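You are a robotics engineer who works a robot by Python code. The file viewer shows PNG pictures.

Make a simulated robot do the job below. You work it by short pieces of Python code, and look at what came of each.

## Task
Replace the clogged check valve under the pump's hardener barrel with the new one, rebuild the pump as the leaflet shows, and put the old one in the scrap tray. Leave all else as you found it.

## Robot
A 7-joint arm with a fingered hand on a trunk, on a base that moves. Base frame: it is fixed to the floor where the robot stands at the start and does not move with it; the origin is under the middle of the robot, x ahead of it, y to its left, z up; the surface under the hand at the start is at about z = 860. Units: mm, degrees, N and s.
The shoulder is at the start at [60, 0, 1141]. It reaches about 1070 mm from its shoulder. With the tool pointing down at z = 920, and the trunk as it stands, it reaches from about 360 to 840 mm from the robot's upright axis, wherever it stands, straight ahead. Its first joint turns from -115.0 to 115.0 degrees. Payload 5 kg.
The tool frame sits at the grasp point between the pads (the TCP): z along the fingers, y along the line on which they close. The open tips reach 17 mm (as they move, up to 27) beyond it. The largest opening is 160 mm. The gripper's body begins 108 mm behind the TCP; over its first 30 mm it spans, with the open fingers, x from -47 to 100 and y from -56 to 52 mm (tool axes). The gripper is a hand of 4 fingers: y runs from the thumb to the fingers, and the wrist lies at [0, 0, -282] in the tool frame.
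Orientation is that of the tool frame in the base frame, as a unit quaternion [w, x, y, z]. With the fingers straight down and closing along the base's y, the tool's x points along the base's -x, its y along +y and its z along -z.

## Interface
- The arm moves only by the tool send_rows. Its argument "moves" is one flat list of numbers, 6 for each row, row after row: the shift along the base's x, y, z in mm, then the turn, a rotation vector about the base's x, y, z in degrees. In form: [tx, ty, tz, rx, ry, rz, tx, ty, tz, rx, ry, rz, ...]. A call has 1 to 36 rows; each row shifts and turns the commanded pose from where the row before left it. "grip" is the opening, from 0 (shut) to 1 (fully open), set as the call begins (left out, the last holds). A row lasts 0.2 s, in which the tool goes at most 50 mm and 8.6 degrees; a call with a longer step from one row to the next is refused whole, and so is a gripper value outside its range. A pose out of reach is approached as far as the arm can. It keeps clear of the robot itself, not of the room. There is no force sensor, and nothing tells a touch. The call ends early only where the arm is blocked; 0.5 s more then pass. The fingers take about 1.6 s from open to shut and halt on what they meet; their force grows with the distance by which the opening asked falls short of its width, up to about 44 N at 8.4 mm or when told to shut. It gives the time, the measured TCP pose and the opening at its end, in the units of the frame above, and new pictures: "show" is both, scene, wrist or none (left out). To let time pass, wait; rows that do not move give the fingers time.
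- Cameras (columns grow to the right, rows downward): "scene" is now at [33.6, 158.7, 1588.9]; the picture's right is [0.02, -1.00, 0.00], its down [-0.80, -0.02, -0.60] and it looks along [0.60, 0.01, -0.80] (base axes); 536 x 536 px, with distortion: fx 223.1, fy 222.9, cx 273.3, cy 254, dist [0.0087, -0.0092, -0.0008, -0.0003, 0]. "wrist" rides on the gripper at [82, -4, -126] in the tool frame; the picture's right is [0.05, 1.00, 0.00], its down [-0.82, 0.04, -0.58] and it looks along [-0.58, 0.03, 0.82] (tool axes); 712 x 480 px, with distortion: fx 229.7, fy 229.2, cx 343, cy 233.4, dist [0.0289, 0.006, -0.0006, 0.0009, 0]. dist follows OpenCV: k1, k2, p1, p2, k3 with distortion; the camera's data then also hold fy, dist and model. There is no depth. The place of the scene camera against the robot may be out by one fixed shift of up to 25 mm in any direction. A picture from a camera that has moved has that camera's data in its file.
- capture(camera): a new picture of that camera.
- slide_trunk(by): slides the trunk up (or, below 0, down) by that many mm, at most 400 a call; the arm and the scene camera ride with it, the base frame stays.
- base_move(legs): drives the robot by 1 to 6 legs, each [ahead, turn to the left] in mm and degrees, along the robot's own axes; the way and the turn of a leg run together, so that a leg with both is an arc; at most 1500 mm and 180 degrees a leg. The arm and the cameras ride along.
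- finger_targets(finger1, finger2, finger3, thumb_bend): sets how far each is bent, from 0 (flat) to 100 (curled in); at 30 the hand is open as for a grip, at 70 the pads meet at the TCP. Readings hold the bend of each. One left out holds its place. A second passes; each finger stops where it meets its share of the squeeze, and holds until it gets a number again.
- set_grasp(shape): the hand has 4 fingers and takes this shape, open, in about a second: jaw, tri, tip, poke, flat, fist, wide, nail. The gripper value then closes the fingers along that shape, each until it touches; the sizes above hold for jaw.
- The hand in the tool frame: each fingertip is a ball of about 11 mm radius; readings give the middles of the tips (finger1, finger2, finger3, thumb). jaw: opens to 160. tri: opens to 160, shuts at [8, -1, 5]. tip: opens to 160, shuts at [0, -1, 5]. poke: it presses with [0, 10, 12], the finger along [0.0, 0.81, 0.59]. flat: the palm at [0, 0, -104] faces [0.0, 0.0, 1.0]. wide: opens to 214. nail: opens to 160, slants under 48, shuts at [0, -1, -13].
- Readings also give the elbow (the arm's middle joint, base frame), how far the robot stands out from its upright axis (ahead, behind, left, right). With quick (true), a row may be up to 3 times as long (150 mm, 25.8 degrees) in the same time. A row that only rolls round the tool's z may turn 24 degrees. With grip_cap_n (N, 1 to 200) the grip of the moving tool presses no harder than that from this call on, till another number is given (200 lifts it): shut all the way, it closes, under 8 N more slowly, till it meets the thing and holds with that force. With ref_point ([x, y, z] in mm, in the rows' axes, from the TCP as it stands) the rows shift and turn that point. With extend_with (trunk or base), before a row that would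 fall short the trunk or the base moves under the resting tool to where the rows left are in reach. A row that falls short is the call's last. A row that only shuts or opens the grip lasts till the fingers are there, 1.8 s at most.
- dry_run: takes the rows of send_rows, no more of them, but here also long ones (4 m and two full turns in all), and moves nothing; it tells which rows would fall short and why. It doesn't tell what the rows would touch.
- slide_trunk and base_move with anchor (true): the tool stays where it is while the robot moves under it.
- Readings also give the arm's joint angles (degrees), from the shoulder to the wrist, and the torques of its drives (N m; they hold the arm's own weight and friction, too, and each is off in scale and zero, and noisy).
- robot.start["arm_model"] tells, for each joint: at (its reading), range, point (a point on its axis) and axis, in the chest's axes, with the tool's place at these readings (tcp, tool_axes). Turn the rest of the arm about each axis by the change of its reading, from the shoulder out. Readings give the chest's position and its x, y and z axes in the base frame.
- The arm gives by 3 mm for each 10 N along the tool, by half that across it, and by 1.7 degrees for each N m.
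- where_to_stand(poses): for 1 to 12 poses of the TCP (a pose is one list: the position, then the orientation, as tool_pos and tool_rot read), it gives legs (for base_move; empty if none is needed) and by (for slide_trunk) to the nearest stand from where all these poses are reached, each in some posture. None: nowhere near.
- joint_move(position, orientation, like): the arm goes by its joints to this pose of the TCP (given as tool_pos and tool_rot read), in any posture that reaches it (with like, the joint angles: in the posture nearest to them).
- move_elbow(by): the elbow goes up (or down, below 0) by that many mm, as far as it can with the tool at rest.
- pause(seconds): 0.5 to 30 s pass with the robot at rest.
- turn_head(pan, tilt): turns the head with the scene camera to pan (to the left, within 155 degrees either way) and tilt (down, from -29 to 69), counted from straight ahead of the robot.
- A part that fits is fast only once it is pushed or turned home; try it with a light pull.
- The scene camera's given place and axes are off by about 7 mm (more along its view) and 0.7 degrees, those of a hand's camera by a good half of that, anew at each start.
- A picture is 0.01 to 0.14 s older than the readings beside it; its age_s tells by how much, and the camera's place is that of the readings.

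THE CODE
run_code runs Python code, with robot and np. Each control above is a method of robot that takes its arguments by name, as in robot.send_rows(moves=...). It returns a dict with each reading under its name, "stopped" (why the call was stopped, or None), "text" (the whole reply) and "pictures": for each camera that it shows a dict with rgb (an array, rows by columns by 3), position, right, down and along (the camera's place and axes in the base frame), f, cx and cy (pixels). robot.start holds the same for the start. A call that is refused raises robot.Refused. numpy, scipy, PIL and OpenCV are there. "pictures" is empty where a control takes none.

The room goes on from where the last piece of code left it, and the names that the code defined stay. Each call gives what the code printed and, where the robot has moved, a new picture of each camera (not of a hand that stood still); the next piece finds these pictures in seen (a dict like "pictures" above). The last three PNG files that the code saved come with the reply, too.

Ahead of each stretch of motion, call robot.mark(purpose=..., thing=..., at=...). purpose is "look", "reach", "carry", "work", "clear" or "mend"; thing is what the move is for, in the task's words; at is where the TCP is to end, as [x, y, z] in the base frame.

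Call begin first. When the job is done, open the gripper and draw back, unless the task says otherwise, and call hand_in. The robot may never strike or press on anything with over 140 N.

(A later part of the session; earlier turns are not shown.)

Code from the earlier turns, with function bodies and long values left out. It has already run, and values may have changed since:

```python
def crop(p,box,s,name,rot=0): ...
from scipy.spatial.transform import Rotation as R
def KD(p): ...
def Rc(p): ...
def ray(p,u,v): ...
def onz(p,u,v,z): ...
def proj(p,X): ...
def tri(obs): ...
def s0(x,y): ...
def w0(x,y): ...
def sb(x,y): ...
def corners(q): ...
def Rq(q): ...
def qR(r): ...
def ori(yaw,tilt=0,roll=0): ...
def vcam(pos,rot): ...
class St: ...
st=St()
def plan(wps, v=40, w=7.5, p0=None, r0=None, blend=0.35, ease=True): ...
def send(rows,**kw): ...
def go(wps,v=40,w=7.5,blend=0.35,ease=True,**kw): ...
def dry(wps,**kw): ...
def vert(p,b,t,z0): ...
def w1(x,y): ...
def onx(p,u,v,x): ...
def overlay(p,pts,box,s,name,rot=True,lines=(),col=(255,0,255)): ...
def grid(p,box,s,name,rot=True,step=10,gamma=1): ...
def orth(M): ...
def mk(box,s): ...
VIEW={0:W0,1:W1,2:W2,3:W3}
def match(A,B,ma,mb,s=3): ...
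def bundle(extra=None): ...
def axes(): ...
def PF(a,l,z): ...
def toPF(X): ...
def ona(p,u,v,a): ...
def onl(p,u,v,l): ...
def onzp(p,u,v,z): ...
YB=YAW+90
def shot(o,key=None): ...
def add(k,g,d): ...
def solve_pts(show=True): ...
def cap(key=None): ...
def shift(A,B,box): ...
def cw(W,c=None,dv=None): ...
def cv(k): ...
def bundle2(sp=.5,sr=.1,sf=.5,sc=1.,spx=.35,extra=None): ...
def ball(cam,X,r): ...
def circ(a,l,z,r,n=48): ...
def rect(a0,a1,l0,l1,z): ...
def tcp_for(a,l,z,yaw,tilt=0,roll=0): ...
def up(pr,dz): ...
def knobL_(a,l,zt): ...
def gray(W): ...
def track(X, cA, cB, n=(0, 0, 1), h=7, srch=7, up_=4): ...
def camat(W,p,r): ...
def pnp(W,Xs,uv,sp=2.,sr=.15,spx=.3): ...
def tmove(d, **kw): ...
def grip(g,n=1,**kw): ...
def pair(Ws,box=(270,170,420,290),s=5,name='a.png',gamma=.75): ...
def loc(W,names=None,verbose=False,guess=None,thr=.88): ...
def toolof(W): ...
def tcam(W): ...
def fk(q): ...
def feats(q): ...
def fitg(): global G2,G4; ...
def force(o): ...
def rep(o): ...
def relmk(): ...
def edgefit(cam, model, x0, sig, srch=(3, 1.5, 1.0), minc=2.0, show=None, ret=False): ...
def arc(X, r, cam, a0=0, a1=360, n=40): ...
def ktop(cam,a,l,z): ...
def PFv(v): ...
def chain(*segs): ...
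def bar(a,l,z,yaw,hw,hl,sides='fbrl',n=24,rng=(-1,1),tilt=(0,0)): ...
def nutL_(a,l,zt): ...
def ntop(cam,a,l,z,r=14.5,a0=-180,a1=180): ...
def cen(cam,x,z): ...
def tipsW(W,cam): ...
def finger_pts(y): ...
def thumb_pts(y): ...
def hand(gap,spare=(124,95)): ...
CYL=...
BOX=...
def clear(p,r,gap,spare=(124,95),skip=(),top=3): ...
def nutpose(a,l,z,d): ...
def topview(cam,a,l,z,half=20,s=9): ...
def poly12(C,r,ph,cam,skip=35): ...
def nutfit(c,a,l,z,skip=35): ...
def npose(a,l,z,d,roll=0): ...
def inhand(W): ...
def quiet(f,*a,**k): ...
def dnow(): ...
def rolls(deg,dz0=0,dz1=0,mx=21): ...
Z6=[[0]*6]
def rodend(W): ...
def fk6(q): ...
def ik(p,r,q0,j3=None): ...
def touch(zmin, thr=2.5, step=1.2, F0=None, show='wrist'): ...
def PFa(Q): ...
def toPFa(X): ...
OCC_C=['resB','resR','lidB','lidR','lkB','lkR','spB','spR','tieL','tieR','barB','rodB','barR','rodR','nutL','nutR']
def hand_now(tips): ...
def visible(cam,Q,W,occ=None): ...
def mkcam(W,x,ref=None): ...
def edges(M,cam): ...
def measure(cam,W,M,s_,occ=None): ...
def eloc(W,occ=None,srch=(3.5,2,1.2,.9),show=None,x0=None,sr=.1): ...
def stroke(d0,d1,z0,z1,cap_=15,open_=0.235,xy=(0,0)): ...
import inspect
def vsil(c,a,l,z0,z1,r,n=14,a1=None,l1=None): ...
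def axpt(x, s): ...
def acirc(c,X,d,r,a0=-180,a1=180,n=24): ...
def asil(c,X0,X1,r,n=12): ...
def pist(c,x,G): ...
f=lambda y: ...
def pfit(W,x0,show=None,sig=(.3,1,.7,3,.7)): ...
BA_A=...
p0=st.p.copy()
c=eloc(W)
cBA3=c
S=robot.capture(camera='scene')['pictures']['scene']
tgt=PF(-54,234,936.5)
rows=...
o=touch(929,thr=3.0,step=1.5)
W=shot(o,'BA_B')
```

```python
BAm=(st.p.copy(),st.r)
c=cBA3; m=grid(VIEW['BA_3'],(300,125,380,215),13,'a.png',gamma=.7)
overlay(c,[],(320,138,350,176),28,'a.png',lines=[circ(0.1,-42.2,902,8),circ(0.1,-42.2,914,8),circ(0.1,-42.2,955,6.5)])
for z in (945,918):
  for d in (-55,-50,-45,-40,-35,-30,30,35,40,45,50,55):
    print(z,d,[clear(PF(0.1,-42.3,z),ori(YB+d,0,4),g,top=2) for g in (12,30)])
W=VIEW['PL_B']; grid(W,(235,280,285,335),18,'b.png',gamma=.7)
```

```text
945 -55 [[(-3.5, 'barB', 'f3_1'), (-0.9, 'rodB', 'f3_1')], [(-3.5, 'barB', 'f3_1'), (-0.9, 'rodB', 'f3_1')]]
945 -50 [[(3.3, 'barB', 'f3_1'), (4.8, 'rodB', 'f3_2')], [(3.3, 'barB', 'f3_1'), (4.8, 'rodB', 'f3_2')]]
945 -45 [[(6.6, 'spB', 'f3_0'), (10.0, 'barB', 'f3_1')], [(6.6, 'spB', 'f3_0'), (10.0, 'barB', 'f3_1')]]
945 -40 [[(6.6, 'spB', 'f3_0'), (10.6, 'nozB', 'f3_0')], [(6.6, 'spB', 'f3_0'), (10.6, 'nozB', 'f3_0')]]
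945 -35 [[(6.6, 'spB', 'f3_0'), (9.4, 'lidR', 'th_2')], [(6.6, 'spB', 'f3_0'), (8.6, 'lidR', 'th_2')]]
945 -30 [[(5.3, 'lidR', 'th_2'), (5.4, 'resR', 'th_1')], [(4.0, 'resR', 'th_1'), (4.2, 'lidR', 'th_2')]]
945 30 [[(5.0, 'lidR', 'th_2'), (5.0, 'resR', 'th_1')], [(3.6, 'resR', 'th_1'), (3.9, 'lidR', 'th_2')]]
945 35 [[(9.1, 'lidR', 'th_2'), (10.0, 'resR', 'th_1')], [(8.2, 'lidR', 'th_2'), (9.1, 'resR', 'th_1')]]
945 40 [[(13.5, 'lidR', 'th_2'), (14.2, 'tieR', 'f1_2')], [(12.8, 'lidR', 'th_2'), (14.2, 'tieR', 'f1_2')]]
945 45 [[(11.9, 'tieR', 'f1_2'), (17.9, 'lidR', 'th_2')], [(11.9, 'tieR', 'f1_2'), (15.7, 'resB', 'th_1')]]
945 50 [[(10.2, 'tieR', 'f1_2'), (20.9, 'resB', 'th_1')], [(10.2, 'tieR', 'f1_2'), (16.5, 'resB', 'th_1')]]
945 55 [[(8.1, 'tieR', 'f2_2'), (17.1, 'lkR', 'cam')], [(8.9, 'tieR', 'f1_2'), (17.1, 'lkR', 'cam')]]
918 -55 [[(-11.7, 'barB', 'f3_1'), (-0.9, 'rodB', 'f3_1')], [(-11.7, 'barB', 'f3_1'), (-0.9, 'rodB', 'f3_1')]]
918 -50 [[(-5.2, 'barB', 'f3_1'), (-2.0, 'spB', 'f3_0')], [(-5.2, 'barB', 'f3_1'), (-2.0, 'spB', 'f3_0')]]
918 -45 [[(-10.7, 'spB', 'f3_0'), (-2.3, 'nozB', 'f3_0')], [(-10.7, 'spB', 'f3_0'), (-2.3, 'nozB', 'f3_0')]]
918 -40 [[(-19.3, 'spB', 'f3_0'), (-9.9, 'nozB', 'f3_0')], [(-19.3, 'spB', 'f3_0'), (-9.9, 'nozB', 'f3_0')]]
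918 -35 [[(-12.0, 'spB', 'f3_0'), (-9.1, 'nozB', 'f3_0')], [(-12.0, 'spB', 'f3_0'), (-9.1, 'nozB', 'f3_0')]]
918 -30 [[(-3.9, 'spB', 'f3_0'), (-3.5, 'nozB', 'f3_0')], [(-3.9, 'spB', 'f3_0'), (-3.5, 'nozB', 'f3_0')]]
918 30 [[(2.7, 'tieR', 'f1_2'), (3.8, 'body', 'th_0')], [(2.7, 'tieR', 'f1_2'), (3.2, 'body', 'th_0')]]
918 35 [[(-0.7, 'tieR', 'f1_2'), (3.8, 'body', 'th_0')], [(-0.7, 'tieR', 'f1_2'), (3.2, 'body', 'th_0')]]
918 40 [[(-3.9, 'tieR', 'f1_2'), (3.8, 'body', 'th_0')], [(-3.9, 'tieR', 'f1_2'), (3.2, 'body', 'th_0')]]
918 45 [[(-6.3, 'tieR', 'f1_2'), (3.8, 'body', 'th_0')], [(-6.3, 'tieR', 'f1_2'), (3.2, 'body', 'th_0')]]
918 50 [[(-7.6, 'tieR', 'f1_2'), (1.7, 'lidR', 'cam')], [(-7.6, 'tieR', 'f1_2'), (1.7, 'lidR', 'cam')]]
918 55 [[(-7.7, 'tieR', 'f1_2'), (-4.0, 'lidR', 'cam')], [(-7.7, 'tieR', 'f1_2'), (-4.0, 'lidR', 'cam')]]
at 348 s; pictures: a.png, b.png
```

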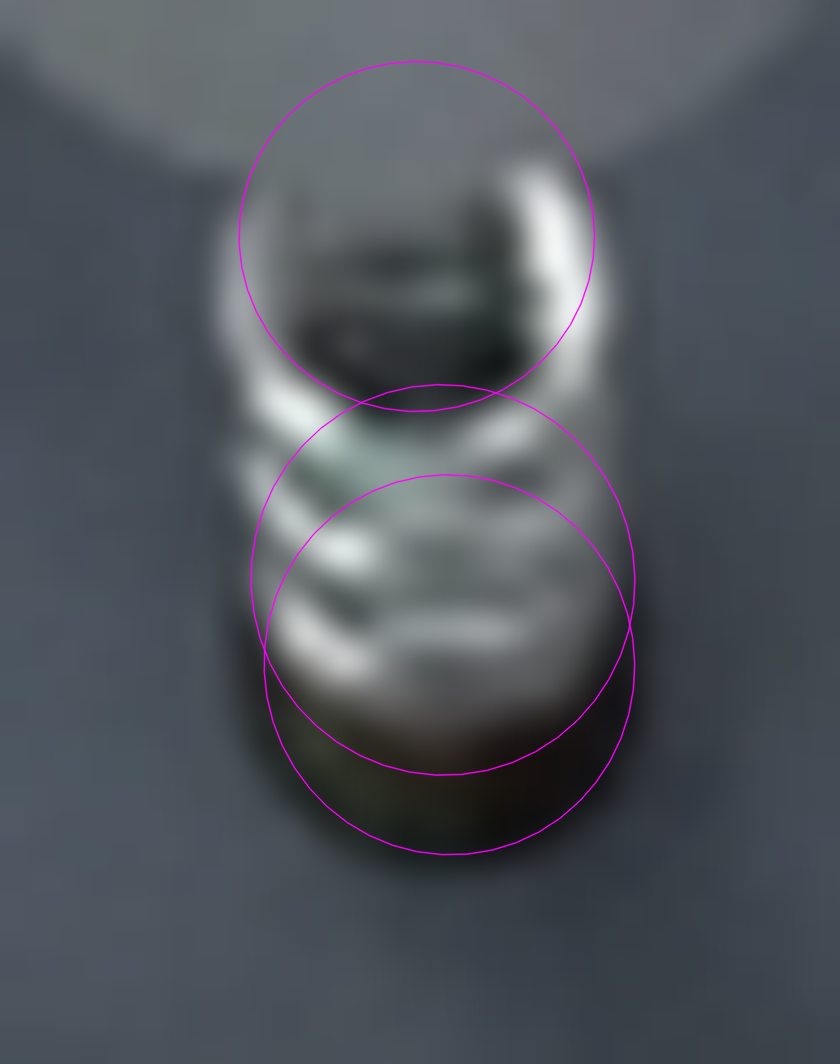

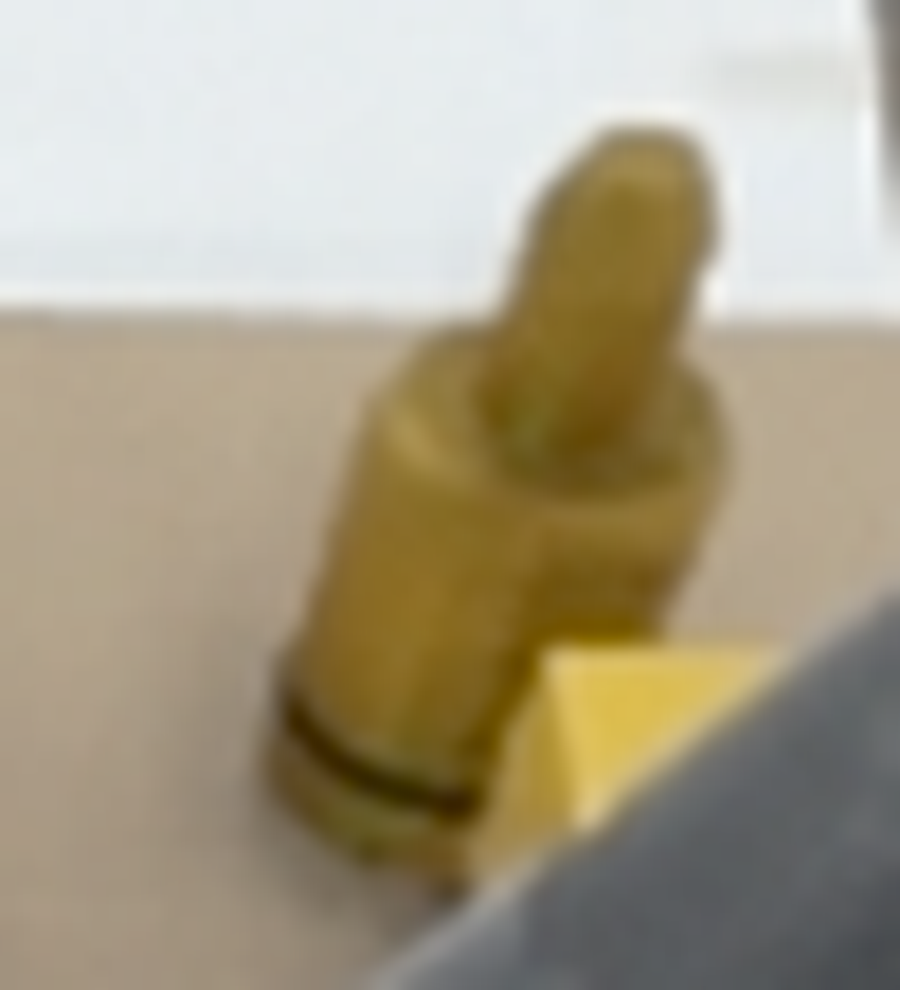

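```python
def vmodel(c,a,l,z0,V,front=True):
    P=lambda h:PF(a,l,z0+h); d=np.array([0,0,1.])
    return [acirc(c,P(V[0]),d,V[1],-130,130,24)]+asil(c,P(7),P(V[0]-2),V[1],8)+asil(c,P(V[0]+6),P(V[2]-4),V[3],6)+[acirc(c,P(V[2]),d,V[4],110,250,8)]
Wb=VIEW['PL_B']; cb=camat(Wb,*toolof(Wb)); cb=camat(Wb,Wb['cmd'][0]+PFv([-1,.6,.3]),toolof(Wb)[1])
f=lambda y:vmodel(cb,y[0],y[1],868.1,y[2:])
y=edgefit(cb,f,[-54.8,411,24,8.3,37,4.2,2.2],[2,2,3,.4,4,.4,.5],srch=(2.5,1.5,1,.8))
overlay(cb,[],(235,280,285,335),18,'b.png',lines=f(y)+[circ(y[0],y[1],868.1,8.3)])
res=[]
for shape,sp in (('tip',(124,110,95)),('jaw',(None,11))):
  for d in range(-180,180,5):
    for t in (-30,-20,-10,0,10,20,30):
        r=ori(YB+d,t,4)
        m_=min([clear(PF(0.1,-42.3,919),r,g,spare=sp,skip=('body',),top=1)[0] for g in (14,28)])
        sk=[k for k in list(CYL)+list(BOX) if k!='body']
        b=clear(PF(0.1,-42.3,919),r,20,spare=sp,skip=sk,top=1)[0]
        res.append((m_[0],shape,d,t,m_[1:],b[0],b[2]))
for s in ('tip','jaw'):
    for r_ in sorted([x for x in res if x[1]==s and x[5]>1],reverse=True)[:14]: print(r_)
```

```text
edgefit [-54.1  410.53  22.83   7.72  35.41   3.81   2.26] n 46 / 60 mad 0.11
(5.3, 'tip', 40, -10, ('rodB', 'body'), 4.5, 'th_0')
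(5.0, 'tip', 45, -10, ('tieR', 'f1_2'), 4.5, 'th_0')
(3.2, 'tip', 30, 0, ('tieR', 'f1_2'), 4.5, 'th_0')
(2.8, 'tip', 35, -10, ('rodB', 'body'), 4.5, 'th_0')
(1.6, 'tip', 30, -10, ('rodB', 'body'), 4.5, 'th_0')
(1.2, 'tip', 50, -10, ('tieR', 'f1_2'), 4.5, 'th_0')
(0.2, 'tip', 40, -20, ('rodB', 'body'), 4.6, 'th_0')
(-0.2, 'tip', 35, 0, ('tieR', 'f1_2'), 4.5, 'th_0')
(-1.7, 'tip', 25, 0, ('nozR', 'f3_0'), 4.5, 'th_0')
(-1.8, 'tip', 45, -20, ('rodB', 'body'), 4.6, 'th_0')
(-1.9, 'tip', -30, 10, ('nozB', 'f3_0'), 4.5, 'th_0')
(-2.0, 'tip', 50, -20, ('rodB', 'body'), 4.6, 'th_0')
(-2.1, 'tip', 135, -10, ('tieR', 'f3_2'), 4.5, 'th_0')
(-2.3, 'tip', 140, -10, ('tieR', 'f3_2'), 4.5, 'th_0')
(-2.7, 'jaw', -130, 0, ('barB', 'f1_1'), 4.5, 'th_0')
(-4.0, 'jaw', -70, 0, ('tieR', 'th_2'), 4.5, 'th_0')
(-4.9, 'jaw', 110, 0, ('tieR', 'f3_2'), 4.5, 'th_0')
(-5.1, 'jaw', -110, 0, ('tieR', 'th_2'), 4.5, 'th_0')
(-5.1, 'jaw', -125, 0, ('barB', 'f1_1'), 4.5, 'th_0')
(-5.2, 'jaw', -65, 0, ('barB', 'f3_1'), 4.5, 'th_0')
(-5.3, 'jaw', -135, 0, ('resR', 'f3_1'), 4.5, 'th_0')
(-5.4, 'jaw', -165, 0, ('resR', 'f3_1'), 4.5, 'th_0')
(-5.5, 'jaw', -115, 0, ('barB', 'f1_1'), 4.5, 'th_0')
(-5.8, 'jaw', -170, 0, ('spR', 'th_0'), 4.5, 'th_0')
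(-6.0, 'jaw', -120, 0, ('barB', 'f1_1'), 4.5, 'th_0')
(-6.1, 'jaw', -60, 0, ('barB', 'f3_1'), 4.5, 'th_0')
(-7.3, 'jaw', -20, 0, ('spR', 'f1_0'), 4.5, 'th_0')
(-7.5, 'jaw', 105, 0, ('lidR', 'cam'), 4.5, 'th_0')
at 348 s; pictures: b.png
```

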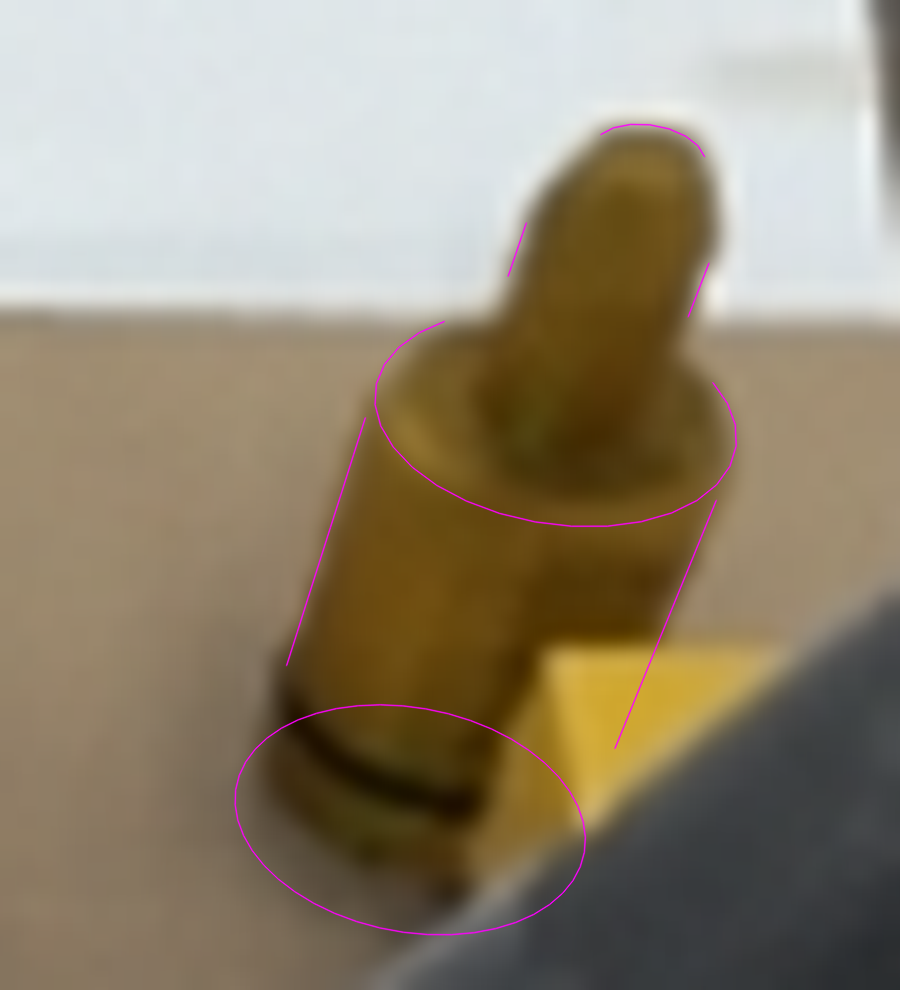

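```python
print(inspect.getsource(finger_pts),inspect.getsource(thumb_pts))
def sweep(a,l,z,r,gaps,sp,skip=('body',),zs=(0,12,25,45,70,100)):
    out=[clear(PF(a,l,z+dz),r,g,spare=sp,skip=skip,top=1)[0]+(dz,) for dz in zs for g in (gaps if dz<13 else gaps[-1:])]
    return min(out)
from scipy.optimize import minimize
for name,sp in (('tip',(124,110,95)),('flat',(124,))):
  for d0,t0 in ((42,-8),(30,0),(-30,8),(-45,10),(-60,20),(135,-8)):
    for roll in (0,4):
        f=lambda x:-sweep(0.1,-42.3,920,ori(YB+x[0],x[1],roll),(12,26),sp,zs=(0,25,70))[0]
        s=minimize(f,[d0,t0],method='Nelder-Mead',options=dict(initial_simplex=[[d0,t0],[d0+5,t0],[d0,t0+4]],xatol=.3,fatol=.1,maxfev=60))
        r=ori(YB+s.x[0],s.x[1],roll)
        print(name,roll,s.x.round(1),-s.fun,clear(PF(0.1,-42.3,920),r,26,spare=sp,skip=('body',),top=4))
```

```text
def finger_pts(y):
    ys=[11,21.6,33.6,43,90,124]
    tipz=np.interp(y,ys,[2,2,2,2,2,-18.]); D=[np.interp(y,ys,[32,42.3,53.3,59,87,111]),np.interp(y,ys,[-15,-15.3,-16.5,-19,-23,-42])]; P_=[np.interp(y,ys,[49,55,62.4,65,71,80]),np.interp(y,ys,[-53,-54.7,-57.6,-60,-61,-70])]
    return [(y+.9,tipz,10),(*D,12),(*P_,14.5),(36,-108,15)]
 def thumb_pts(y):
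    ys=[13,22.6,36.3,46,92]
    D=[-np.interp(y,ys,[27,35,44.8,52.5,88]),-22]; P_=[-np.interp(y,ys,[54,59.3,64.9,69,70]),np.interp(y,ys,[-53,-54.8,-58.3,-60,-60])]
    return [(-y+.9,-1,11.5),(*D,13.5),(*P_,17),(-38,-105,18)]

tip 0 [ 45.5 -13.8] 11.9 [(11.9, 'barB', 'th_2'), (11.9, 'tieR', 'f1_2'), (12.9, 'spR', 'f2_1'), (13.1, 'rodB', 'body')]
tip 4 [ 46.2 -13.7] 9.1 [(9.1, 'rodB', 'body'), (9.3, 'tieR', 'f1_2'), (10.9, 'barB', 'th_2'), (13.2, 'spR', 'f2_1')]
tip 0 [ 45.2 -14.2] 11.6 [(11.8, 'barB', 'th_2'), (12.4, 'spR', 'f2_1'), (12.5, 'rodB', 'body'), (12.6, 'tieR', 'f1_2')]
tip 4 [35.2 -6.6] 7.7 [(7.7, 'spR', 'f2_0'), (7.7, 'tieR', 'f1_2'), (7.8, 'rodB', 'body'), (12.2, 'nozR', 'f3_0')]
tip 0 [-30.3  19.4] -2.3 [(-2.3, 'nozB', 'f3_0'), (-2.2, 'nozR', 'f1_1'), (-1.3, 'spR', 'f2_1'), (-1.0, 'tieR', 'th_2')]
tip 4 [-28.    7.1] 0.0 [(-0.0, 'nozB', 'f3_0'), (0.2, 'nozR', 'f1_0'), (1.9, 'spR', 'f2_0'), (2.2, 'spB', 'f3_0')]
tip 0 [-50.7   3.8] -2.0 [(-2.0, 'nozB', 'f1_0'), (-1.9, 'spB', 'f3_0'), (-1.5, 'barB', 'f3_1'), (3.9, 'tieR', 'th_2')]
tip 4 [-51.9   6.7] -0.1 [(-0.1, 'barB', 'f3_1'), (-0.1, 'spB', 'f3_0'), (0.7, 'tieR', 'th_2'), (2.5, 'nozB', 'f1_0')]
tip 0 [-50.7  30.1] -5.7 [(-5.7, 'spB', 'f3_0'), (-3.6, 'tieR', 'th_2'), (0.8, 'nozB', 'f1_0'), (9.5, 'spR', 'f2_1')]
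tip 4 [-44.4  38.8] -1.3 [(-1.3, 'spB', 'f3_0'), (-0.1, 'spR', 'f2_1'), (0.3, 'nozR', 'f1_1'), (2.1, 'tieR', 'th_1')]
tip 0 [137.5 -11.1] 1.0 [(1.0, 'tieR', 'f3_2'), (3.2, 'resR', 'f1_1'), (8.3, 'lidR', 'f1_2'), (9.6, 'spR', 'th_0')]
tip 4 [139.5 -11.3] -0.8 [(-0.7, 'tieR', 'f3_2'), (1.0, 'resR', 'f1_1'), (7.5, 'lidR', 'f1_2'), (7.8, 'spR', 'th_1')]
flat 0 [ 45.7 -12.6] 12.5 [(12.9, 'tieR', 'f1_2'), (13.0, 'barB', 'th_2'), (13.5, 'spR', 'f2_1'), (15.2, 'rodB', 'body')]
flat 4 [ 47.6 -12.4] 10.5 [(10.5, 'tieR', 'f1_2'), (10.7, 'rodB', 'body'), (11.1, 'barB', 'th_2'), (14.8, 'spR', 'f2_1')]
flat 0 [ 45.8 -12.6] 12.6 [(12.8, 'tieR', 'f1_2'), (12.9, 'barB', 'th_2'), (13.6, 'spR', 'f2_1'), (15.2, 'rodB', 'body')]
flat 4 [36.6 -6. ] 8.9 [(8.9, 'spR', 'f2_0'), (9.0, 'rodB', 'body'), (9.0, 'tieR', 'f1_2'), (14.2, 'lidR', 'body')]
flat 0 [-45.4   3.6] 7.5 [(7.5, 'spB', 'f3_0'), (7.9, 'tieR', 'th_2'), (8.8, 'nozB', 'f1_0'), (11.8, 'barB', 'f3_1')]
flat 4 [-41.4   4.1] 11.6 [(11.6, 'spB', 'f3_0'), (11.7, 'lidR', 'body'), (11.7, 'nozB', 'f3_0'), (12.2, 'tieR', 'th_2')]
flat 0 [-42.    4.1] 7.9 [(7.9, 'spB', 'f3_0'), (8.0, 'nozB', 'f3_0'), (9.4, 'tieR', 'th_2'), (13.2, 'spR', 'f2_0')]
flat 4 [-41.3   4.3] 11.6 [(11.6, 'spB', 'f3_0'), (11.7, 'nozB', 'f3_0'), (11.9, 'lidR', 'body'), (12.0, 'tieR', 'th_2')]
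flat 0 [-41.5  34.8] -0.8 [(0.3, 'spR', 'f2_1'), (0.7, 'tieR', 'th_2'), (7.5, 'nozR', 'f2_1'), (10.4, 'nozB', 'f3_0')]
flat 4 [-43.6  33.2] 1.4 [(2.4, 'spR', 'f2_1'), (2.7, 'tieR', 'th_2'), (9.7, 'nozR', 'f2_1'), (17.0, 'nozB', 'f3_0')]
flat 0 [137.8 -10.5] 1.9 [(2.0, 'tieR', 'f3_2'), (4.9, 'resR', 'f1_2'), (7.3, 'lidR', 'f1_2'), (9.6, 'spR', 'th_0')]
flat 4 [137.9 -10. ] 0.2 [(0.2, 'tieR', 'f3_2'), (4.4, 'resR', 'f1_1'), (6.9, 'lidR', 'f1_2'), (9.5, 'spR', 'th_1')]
at 348 s; pictures: none, as the robot has not moved
```

```python
rS=ori(YB+45.5,-8,3.5)
for dz in (0,20,50,80,110): print(dz,clear(PF(0.1,-42.3,940+dz),rS,30,spare=(124,110,95),top=3))
robot.mark(purpose='clear',thing='hardener barrel',at=[float(x) for x in PF(-54,234,975)])
o=send(np.r_[Z6,Z6,plan([(PF(-54,234,972),None)],v=14)[0]],grip=0.3,show='wrist'); BA_C=shot(o,'BA_C')
CYL['barrel']=(-55.5,234,16,868,945)
robot.mark(purpose='reach',thing='spring',at=[float(x) for x in PF(2,-42,941)])
rows=chain(([(PF(-54,215,1030),None),(PF(-35,90,1095),ori(YB+10,-3,3)),(PF(2,-42,1090),rS),(PF(2,-42,1040),None),(PF(2,-42,985),None)],dict(v=34,w=8)))
print(robot.dry_run(moves=[round(float(x),3) for x in rows.ravel()])['text'],len(rows))
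```

```text
0 [(11.8, 'rodB', 'body'), (13.3, 'tieR', 'f1_2'), (17.2, 'resB', 'th_1')]
20 [(16.6, 'lidB', 'th_1'), (17.2, 'resB', 'th_1'), (17.3, 'tieR', 'f2_0')]
50 [(15.9, 'lidB', 'th_1'), (17.3, 'tieR', 'f2_0'), (20.2, 'resB', 'th_1')]
80 [(20.6, 'tieR', 'f2_0'), (29.1, 'lidR', 'th_0'), (32.8, 'resR', 'th_0')]
110 [(37.0, 'lidR', 'th_0'), (40.9, 'tieR', 'f2_0'), (41.3, 'resR', 'th_0')]
t 350.6 cmd PF [-54. 234. 972.] err [-2.2  0.3  0.2] gap 47.6 Fup [-0.6, 0.5] J7 80.4 T567 [0.16, -0.11, 0.1] T1 0.43 stop None
   cam-tool err [-1.06  0.46  2.04] [0.16 0.12 0.21] PF [-55.1 234.2 974. ] tips [[29.9, 125.1, -15.2], [0.8, 34.6, 5.8], [-29.4, 124.3, -14.9], [-0.4, -35.9, 4.2]] bend [1.0, 58.0, 2.0, 58.0]
every row is in reach
fingertips at the last pose, as now bent (base frame): [[429.0, -104.0, 1012.0], [492.0, -35.0, 981.0], [399.0, -52.0, 1003.0], [553.0, 0.0, 979.0]] 17
at 351 s; pictures: scene, wrist
```

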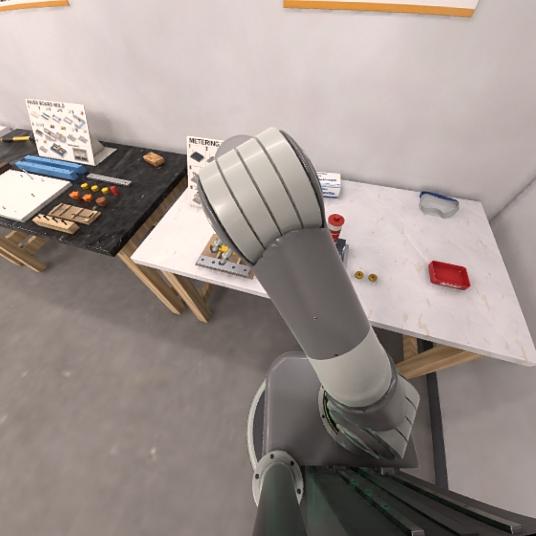

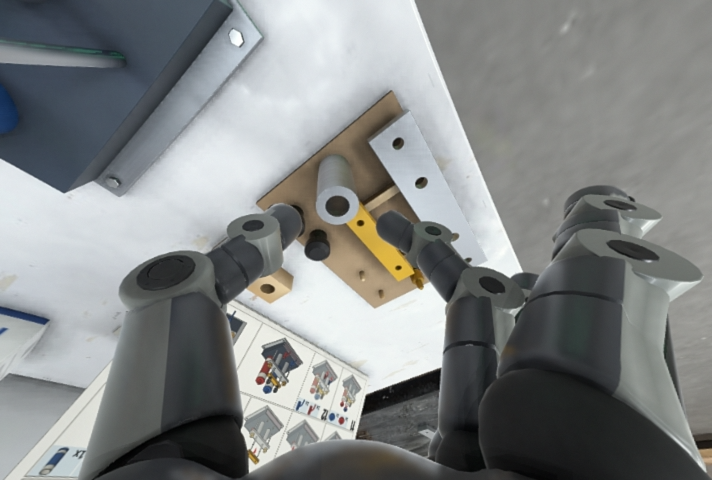

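```python
def pathclear(rows,gap,spare=(124,110,95),skip=(),sub=3):
    p,r=st.p.copy(),st.r; best=[]
    for i,q in enumerate(rows):
        for k in range(1,sub+1):
            pp=p+q[:3]*k/sub; rr=R.from_rotvec(np.radians(q[3:])*k/sub)*r
            best.append(clear(pp,rr,gap,spare=spare,skip=skip,top=1)[0]+(i,))
        p,r=pp,rr
    out={}
    for b in sorted(best): out.setdefault(b[1],b)
    return list(out.values())[:4]
pc=pathclear(rows,48); print(pc)
if pc[0][0]>8:
    o=send(np.r_[rows,Z6],grip=0.19,show='wrist'); W=shot(o,'SP_0'); c=eloc(W,show='b.png'); cSP0=c
    grid(W,(310,150,370,235),14,'a.png',gamma=.6)
```

```text
[(9.9, 'lidB', 'th_1', 16), (16.1, 'tieR', 'f2_0', 15), (25.7, 'rodB', 'th_0', 10), (26.0, 'barrel', 'f2_0', 0)]
t 354.5 cmd PF [  2. -42. 985.] err [-2.6  0.4 -1.9] gap 29.6 Fup [-2.9, 2.1] J7 -22.1 T567 [-0.58, 0.01, 0.0] T1 0.0 stop None
   cam-tool err [-0.78  0.9  -0.05] [-0.01  0.05 -0.01] PF [  1.  -41.3 985. ] tips [[29.9, 123.1, -13.0], [0.0, 24.8, 6.4], [-30.1, 124.4, -15.1], [0.7, -26.3, 4.1]] bend [2.0, 63.0, 1.0, 62.0]
   eloc n=132 mad 0.12 tool PF [  0.41 -43.85 984.2 ] vis-cmd [-1.59 -1.85 -0.8 ] [-0.04  0.21  0.07]
at 355 s; pictures: scene, wrist, b.png, a.png
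```

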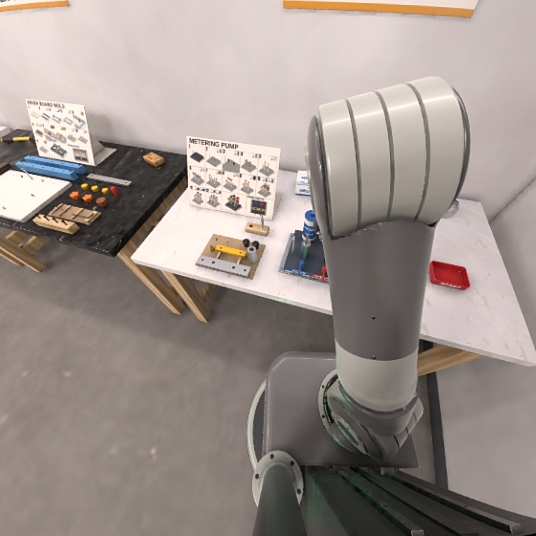

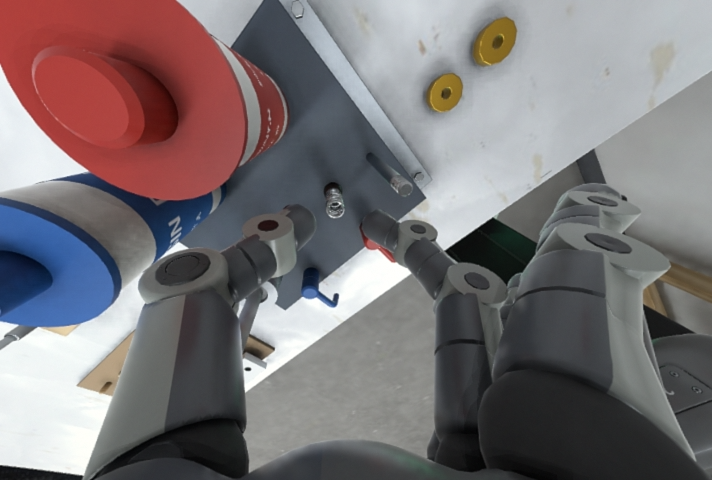

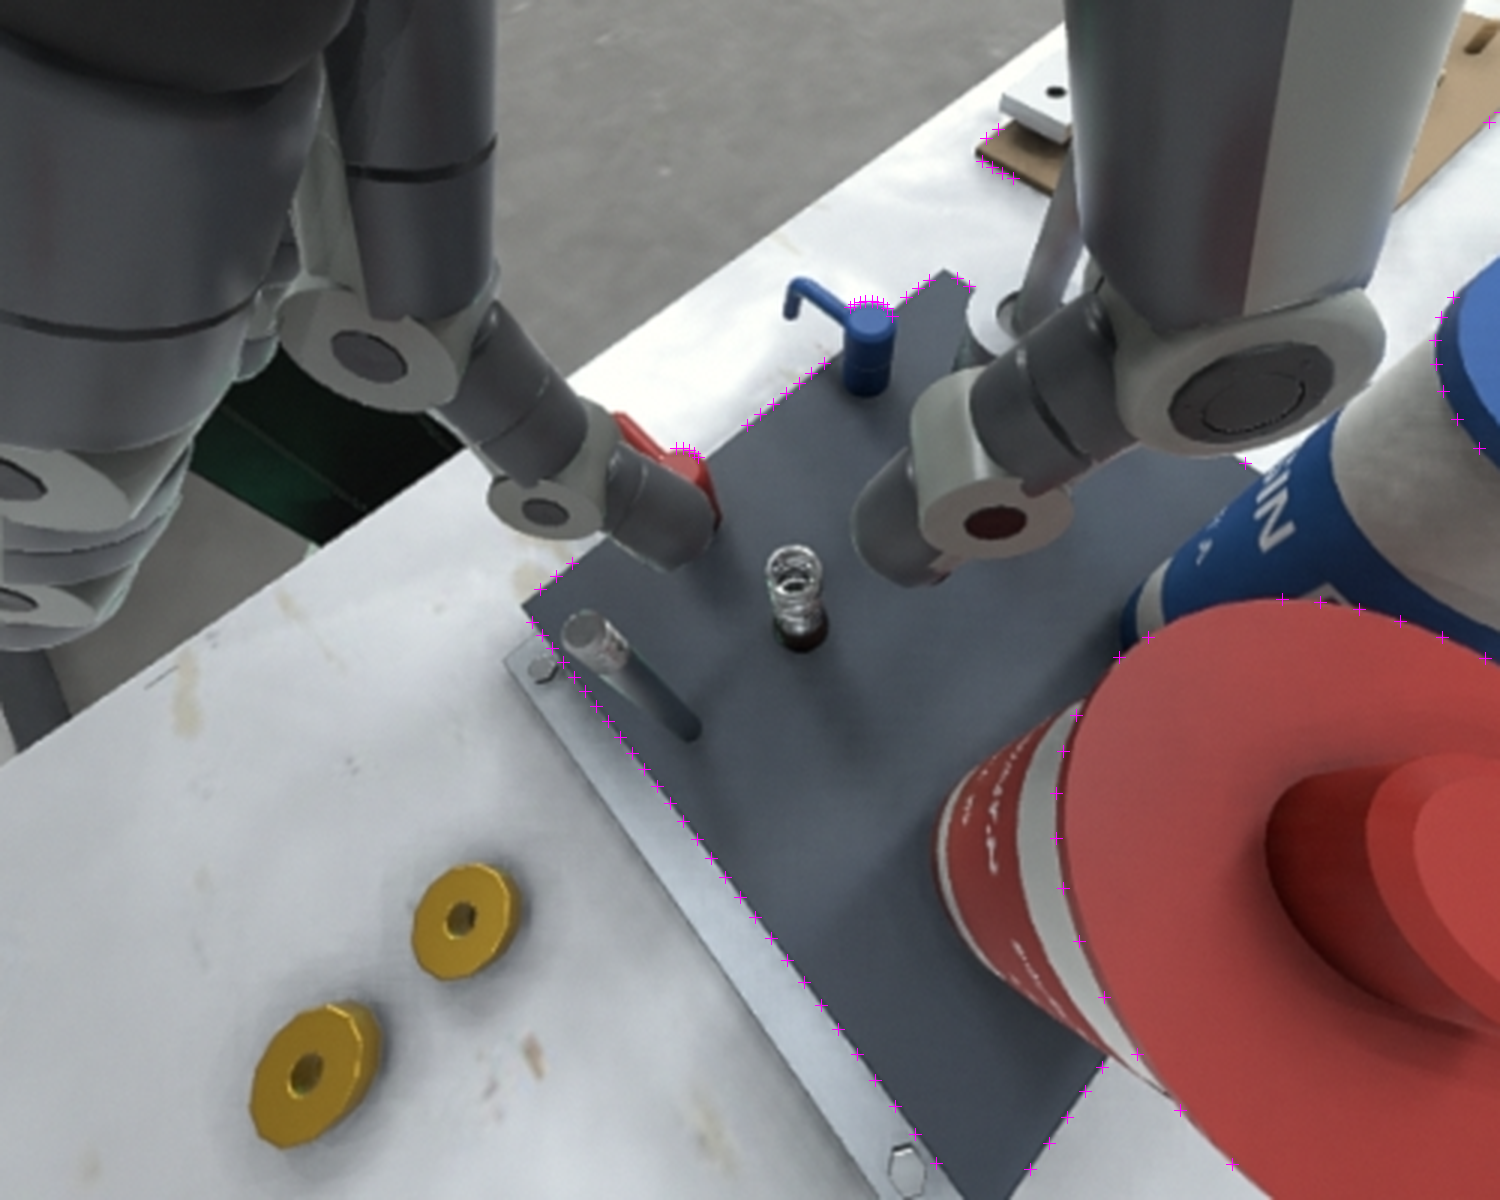

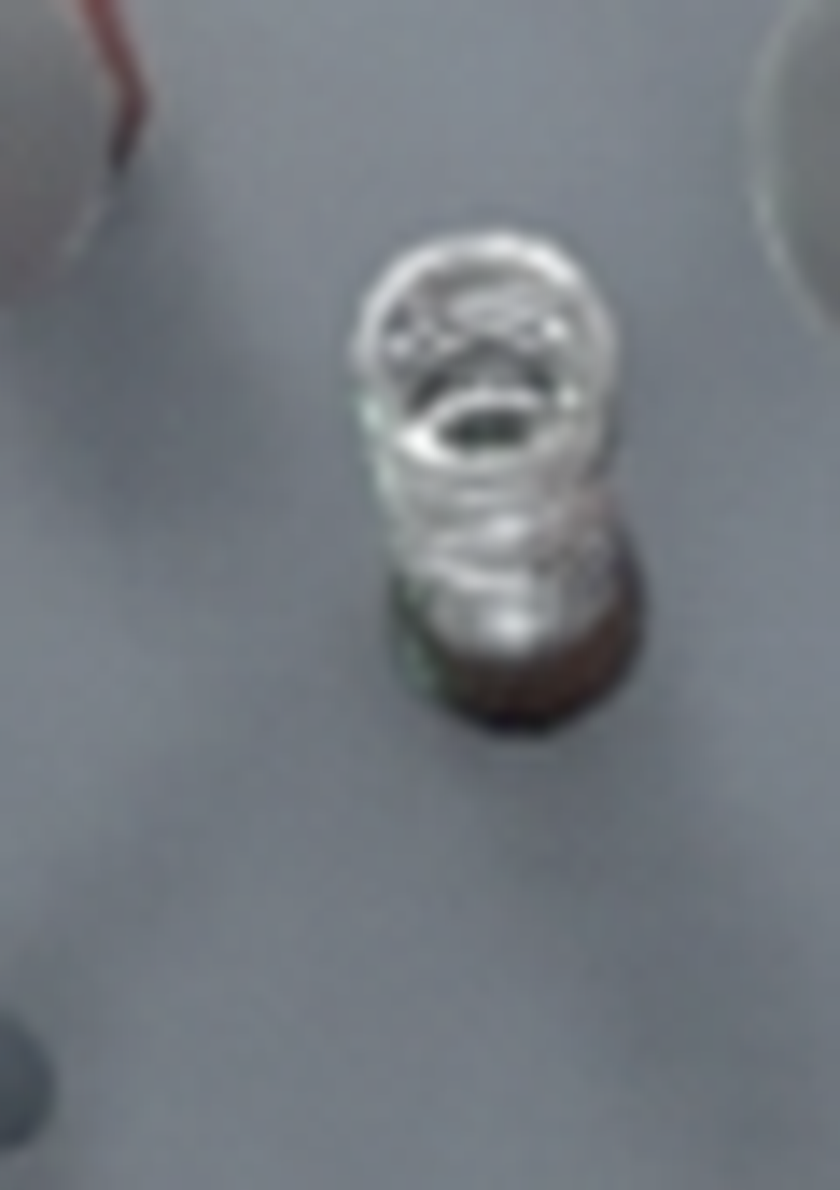

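```python
c=cSP0
xs=edgefit(c,lambda x:[arc(PF(x[0],x[1],902),x[2],c,-75,75,30)],[0.1,-42.3,8.5],[2,2,.3],srch=(2.5,1.2,.8))
xs2=edgefit(cBA3,lambda x:[arc(PF(x[0],x[1],902),x[2],cBA3,-75,75,30)],[0.1,-42.3,8.5],[2,2,.3],srch=(2.5,1.2,.8))
m=grid(VIEW['SP_0'],(310,150,370,235),14,'a.png',gamma=.6); m2=grid(VIEW['BA_3'],(320,138,350,176),28,'b.png')
X,e=tri([(c,*m(488,352)),(cBA3,*m2(412,275))]); print(toPF(X),e)
for z in (946,949,952,955): print(z,onzp(c,*m(488,352),z).round(2), onzp(cBA3,*m2(412,275),z).round(2), 'r',np.linalg.norm(onz(c,*m(355,352),z)-onz(c,*m(620,352),z))/2)
sp=toPF(X)
overlay(c,[],(315,172,355,228),22,'a.png',lines=[circ(xs[0],xs[1],902,xs[2]),circ(sp[0],sp[1],sp[2],6.5),circ(xs[0],xs[1],912,7.8)])
```

```text
edgefit [  0.09 -42.16   8.69] n 26 / 30 mad 0.10
   edgefit [  0.01 -41.76   9.12] n 30 / 30 mad 0.02
[  0.04 -41.88 949.77] [[-0.1, 0.1], [-0.0, -0.0]]
946 [ -1.16 -41.07 946.  ] [  0.76 -40.72 946.  ] r 7.508555353315879
949 [ -0.19 -41.77 949.  ] [  0.18 -41.59 949.  ] r 7.376345032124675
952 [  0.77 -42.47 952.  ] [ -0.39 -42.46 952.  ] r 7.244134710933369
955 [  1.73 -43.17 955.  ] [ -0.97 -43.33 955.  ] r 7.111924389742117
at 355 s; pictures: b.png, a.png
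```

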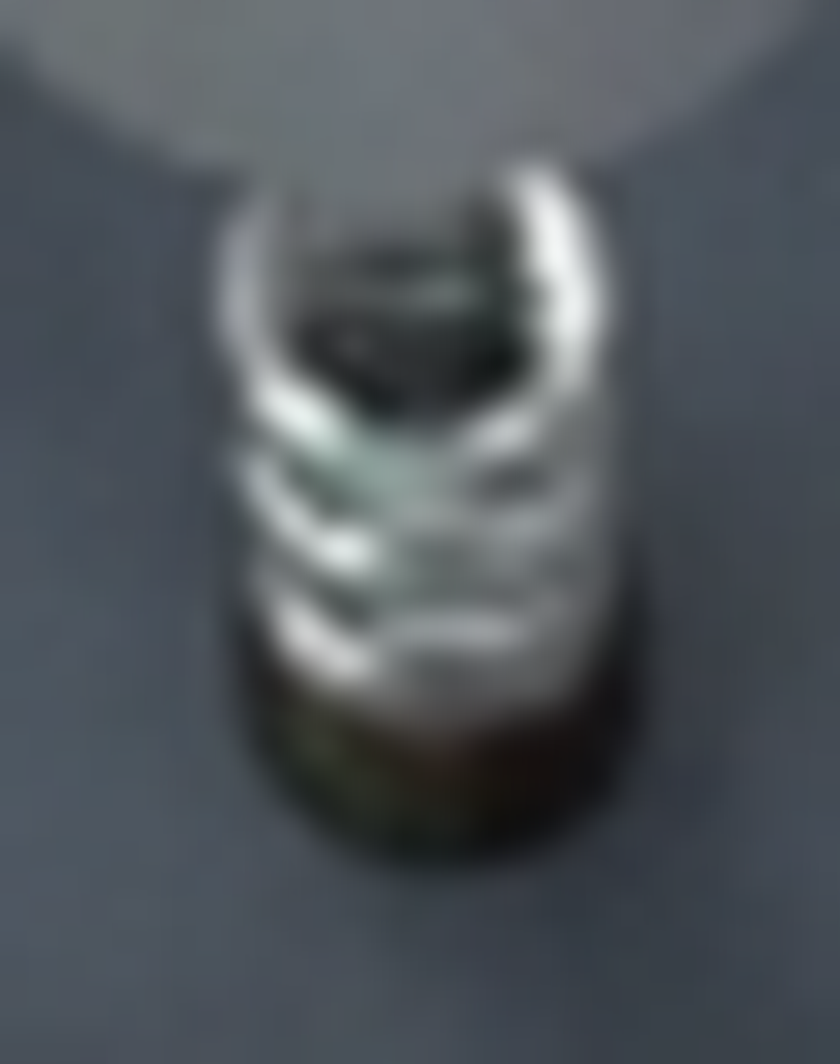

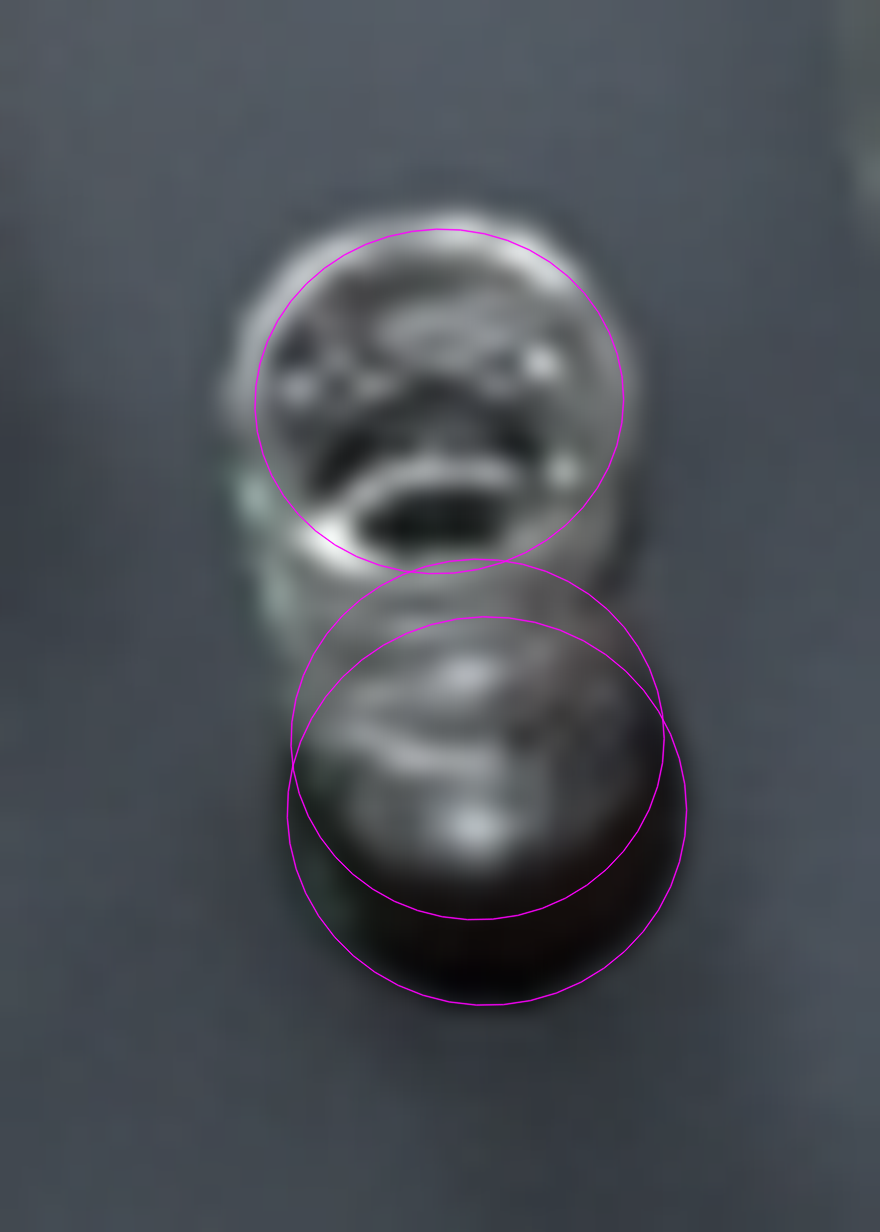

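```python
SK=np.array([0.08,-42.05])
rows=plan([(PF(1.6,-40.2,941.8),None)],v=9)[0]; print(pathclear(rows,30))
o=send(np.r_[rows,Z6],show='wrist'); W=shot(o,'SP_1'); c=eloc(W)
xs=edgefit(c,lambda x:[arc(PF(x[0],x[1],902),x[2],c,-75,75,30)],[0.1,-42.1,8.7],[2,2,.1],srch=(2.5,1.2,.8))
xt=edgefit(c,lambda x:[arc(PF(x[0],x[1],950),x[2],c,80,280,30)],[0.05,-41.9,7.4],[2,2,.2],srch=(1.5,1.0,.8))
d=c['tr'].inv().apply(PF(0.05+xs[0]-SK[0],-41.9+xs[1]-SK[1],toPF(c['tp'])[2])-c['tp']); print('spring axis in tool',d.round(2))
overlay(c,[],(300,170,380,250),14,'a.png',lines=[circ(xs[0],xs[1],902,xs[2]),circ(xt[0],xt[1],950,xt[2])]+tipsW(W,c))
```

```text
[(9.7, 'rodB', 'body', 5), (12.2, 'lidB', 'th_1', 1), (15.0, 'resB', 'th_1', 3)]
t 356.1 cmd PF [  1.6 -40.2 941.8] err [-3.4  0.4  0.4] gap 29.6 Fup [-5.8, 2.5] J7 -32.7 T567 [-0.56, 0.01, 0.05] T1 0.55 stop None
   cam-tool err [-2.85 -0.18  0.16] [-0.15  0.22 -0.01] PF [ -1.1 -41.1 942. ] tips [[29.9, 123.1, -13.0], [0.0, 24.8, 6.4], [-30.1, 124.4, -15.1], [0.7, -26.3, 4.1]] bend [2.0, 63.0, 1.0, 62.0]
   eloc n=84 mad 0.10 tool PF [ -0.91 -41.44 941.33] vis-cmd [-2.51 -1.24 -0.47] [-0.11  0.21  0.05]
   edgefit [ -0.16 -42.11   8.75] n 30 / 30 mad 0.10
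   edgefit [ -0.14 -42.17   7.1 ] n 29 / 30 mad 0.10
spring axis in tool [ 0.87 -0.15  0.11]
at 356 s; pictures: scene, wrist, a.png
```

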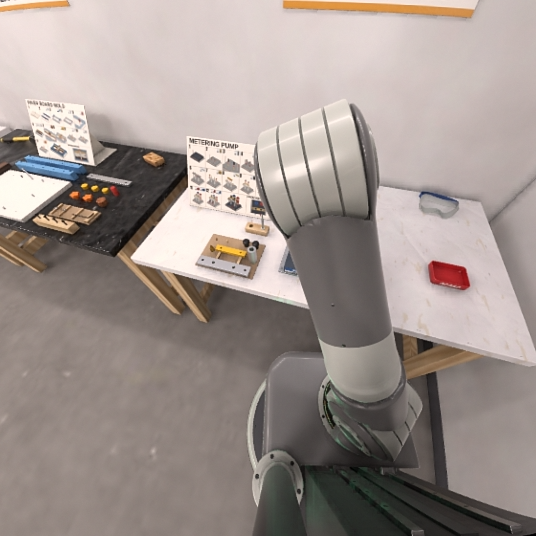

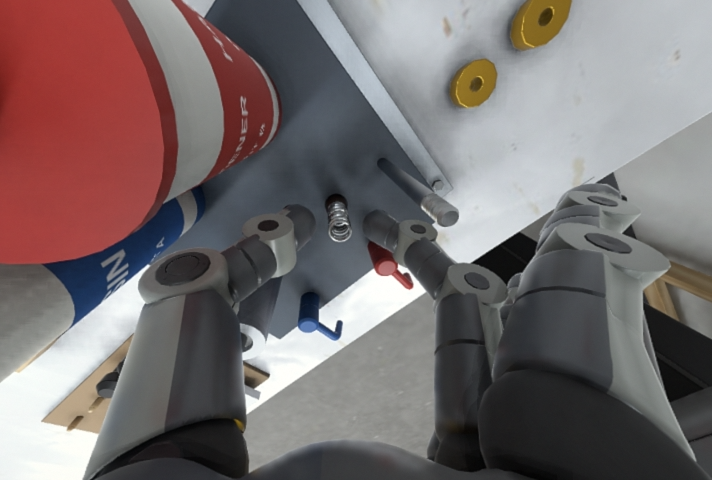

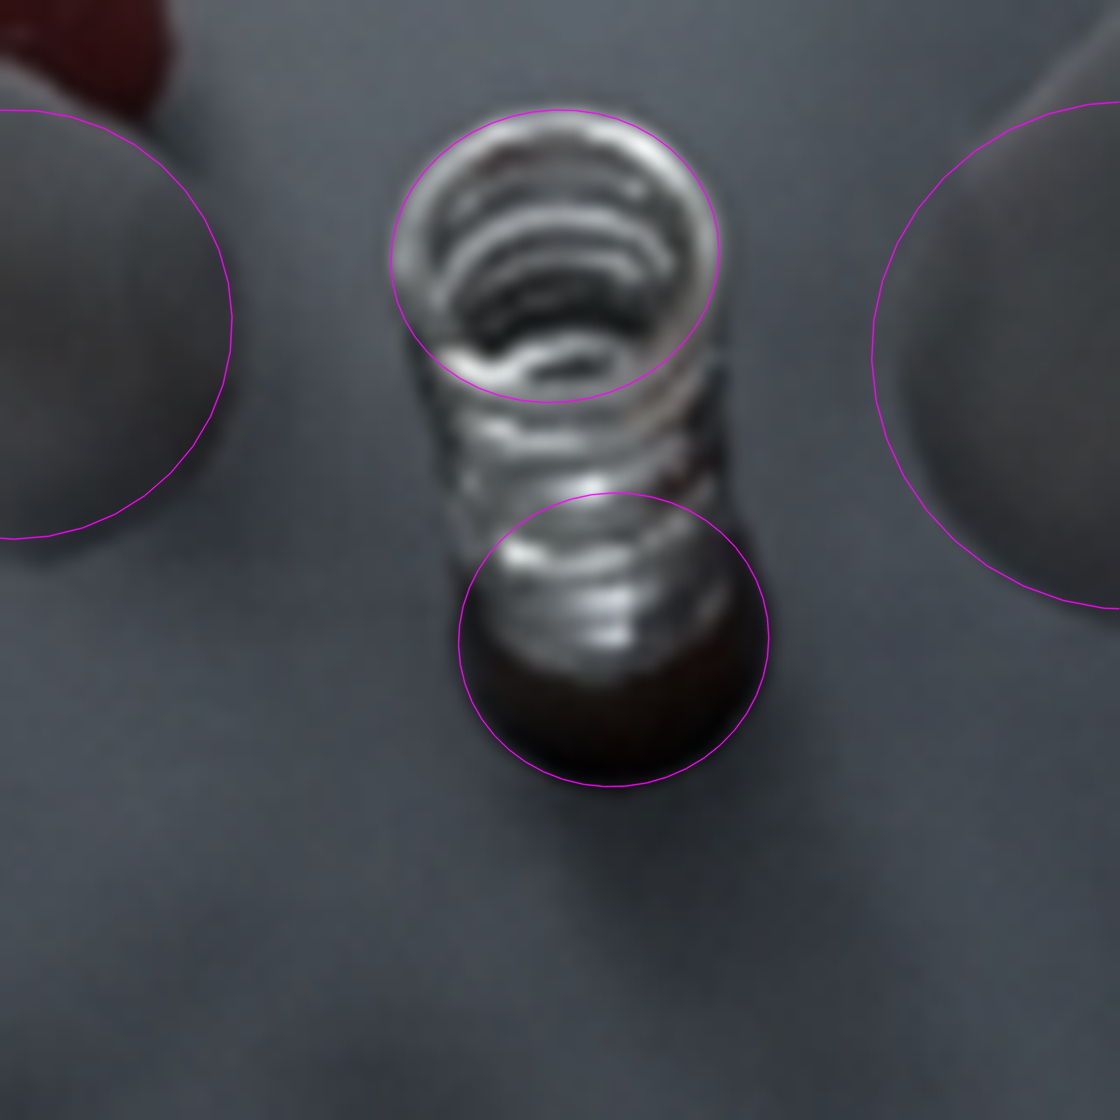

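```python
rows=np.array(Z6*3,float); v=st.r.apply([.95,-.3,0]); v[2]=0; rows[0,:3]=v
o=send(rows,grip=0,grip_cap_n=8); o=send(Z6*2,show='wrist'); W=shot(o,'SP_A'); SP_A=W; SP=(st.p.copy(),st.r); c=eloc(W); cSPA=c
pair([VIEW['SP_1'],W],box=(310,170,370,250),s=12)
```

```text
t 358.2 cmd PF [  2.5 -40.6 941.8] err [-3.2 -0.6  0.2] gap 10.8 Fup [-3.7, 1.4] J7 -34.0 T567 [-0.39, -0.03, 0.01] T1 0.3 stop None
t 358.7 cmd PF [  2.5 -40.6 941.8] err [-3.2 -0.6  0.3] gap 10.8 Fup [-3.7, 1.0] J7 -34.0 T567 [-0.43, -0.03, -0.02] T1 0.46 stop None
   cam-tool err [-2.94  1.04 -0.46] [-0.07  0.23 -0.11] PF [ -0.6 -40.4 941.3] tips [[30.4, 95.8, 4.0], [0.0, 14.7, 6.7], [-29.9, 101.3, 2.4], [-0.2, -18.1, 4.5]] bend [26.0, 68.0, 20.0, 67.0]
   eloc n=70 mad 0.09 tool PF [  0.51 -41.97 942.11] vis-cmd [-1.98 -1.32  0.31] [-0.12  0.36  0.12]
at 359 s; pictures: scene, wrist, a.png
```

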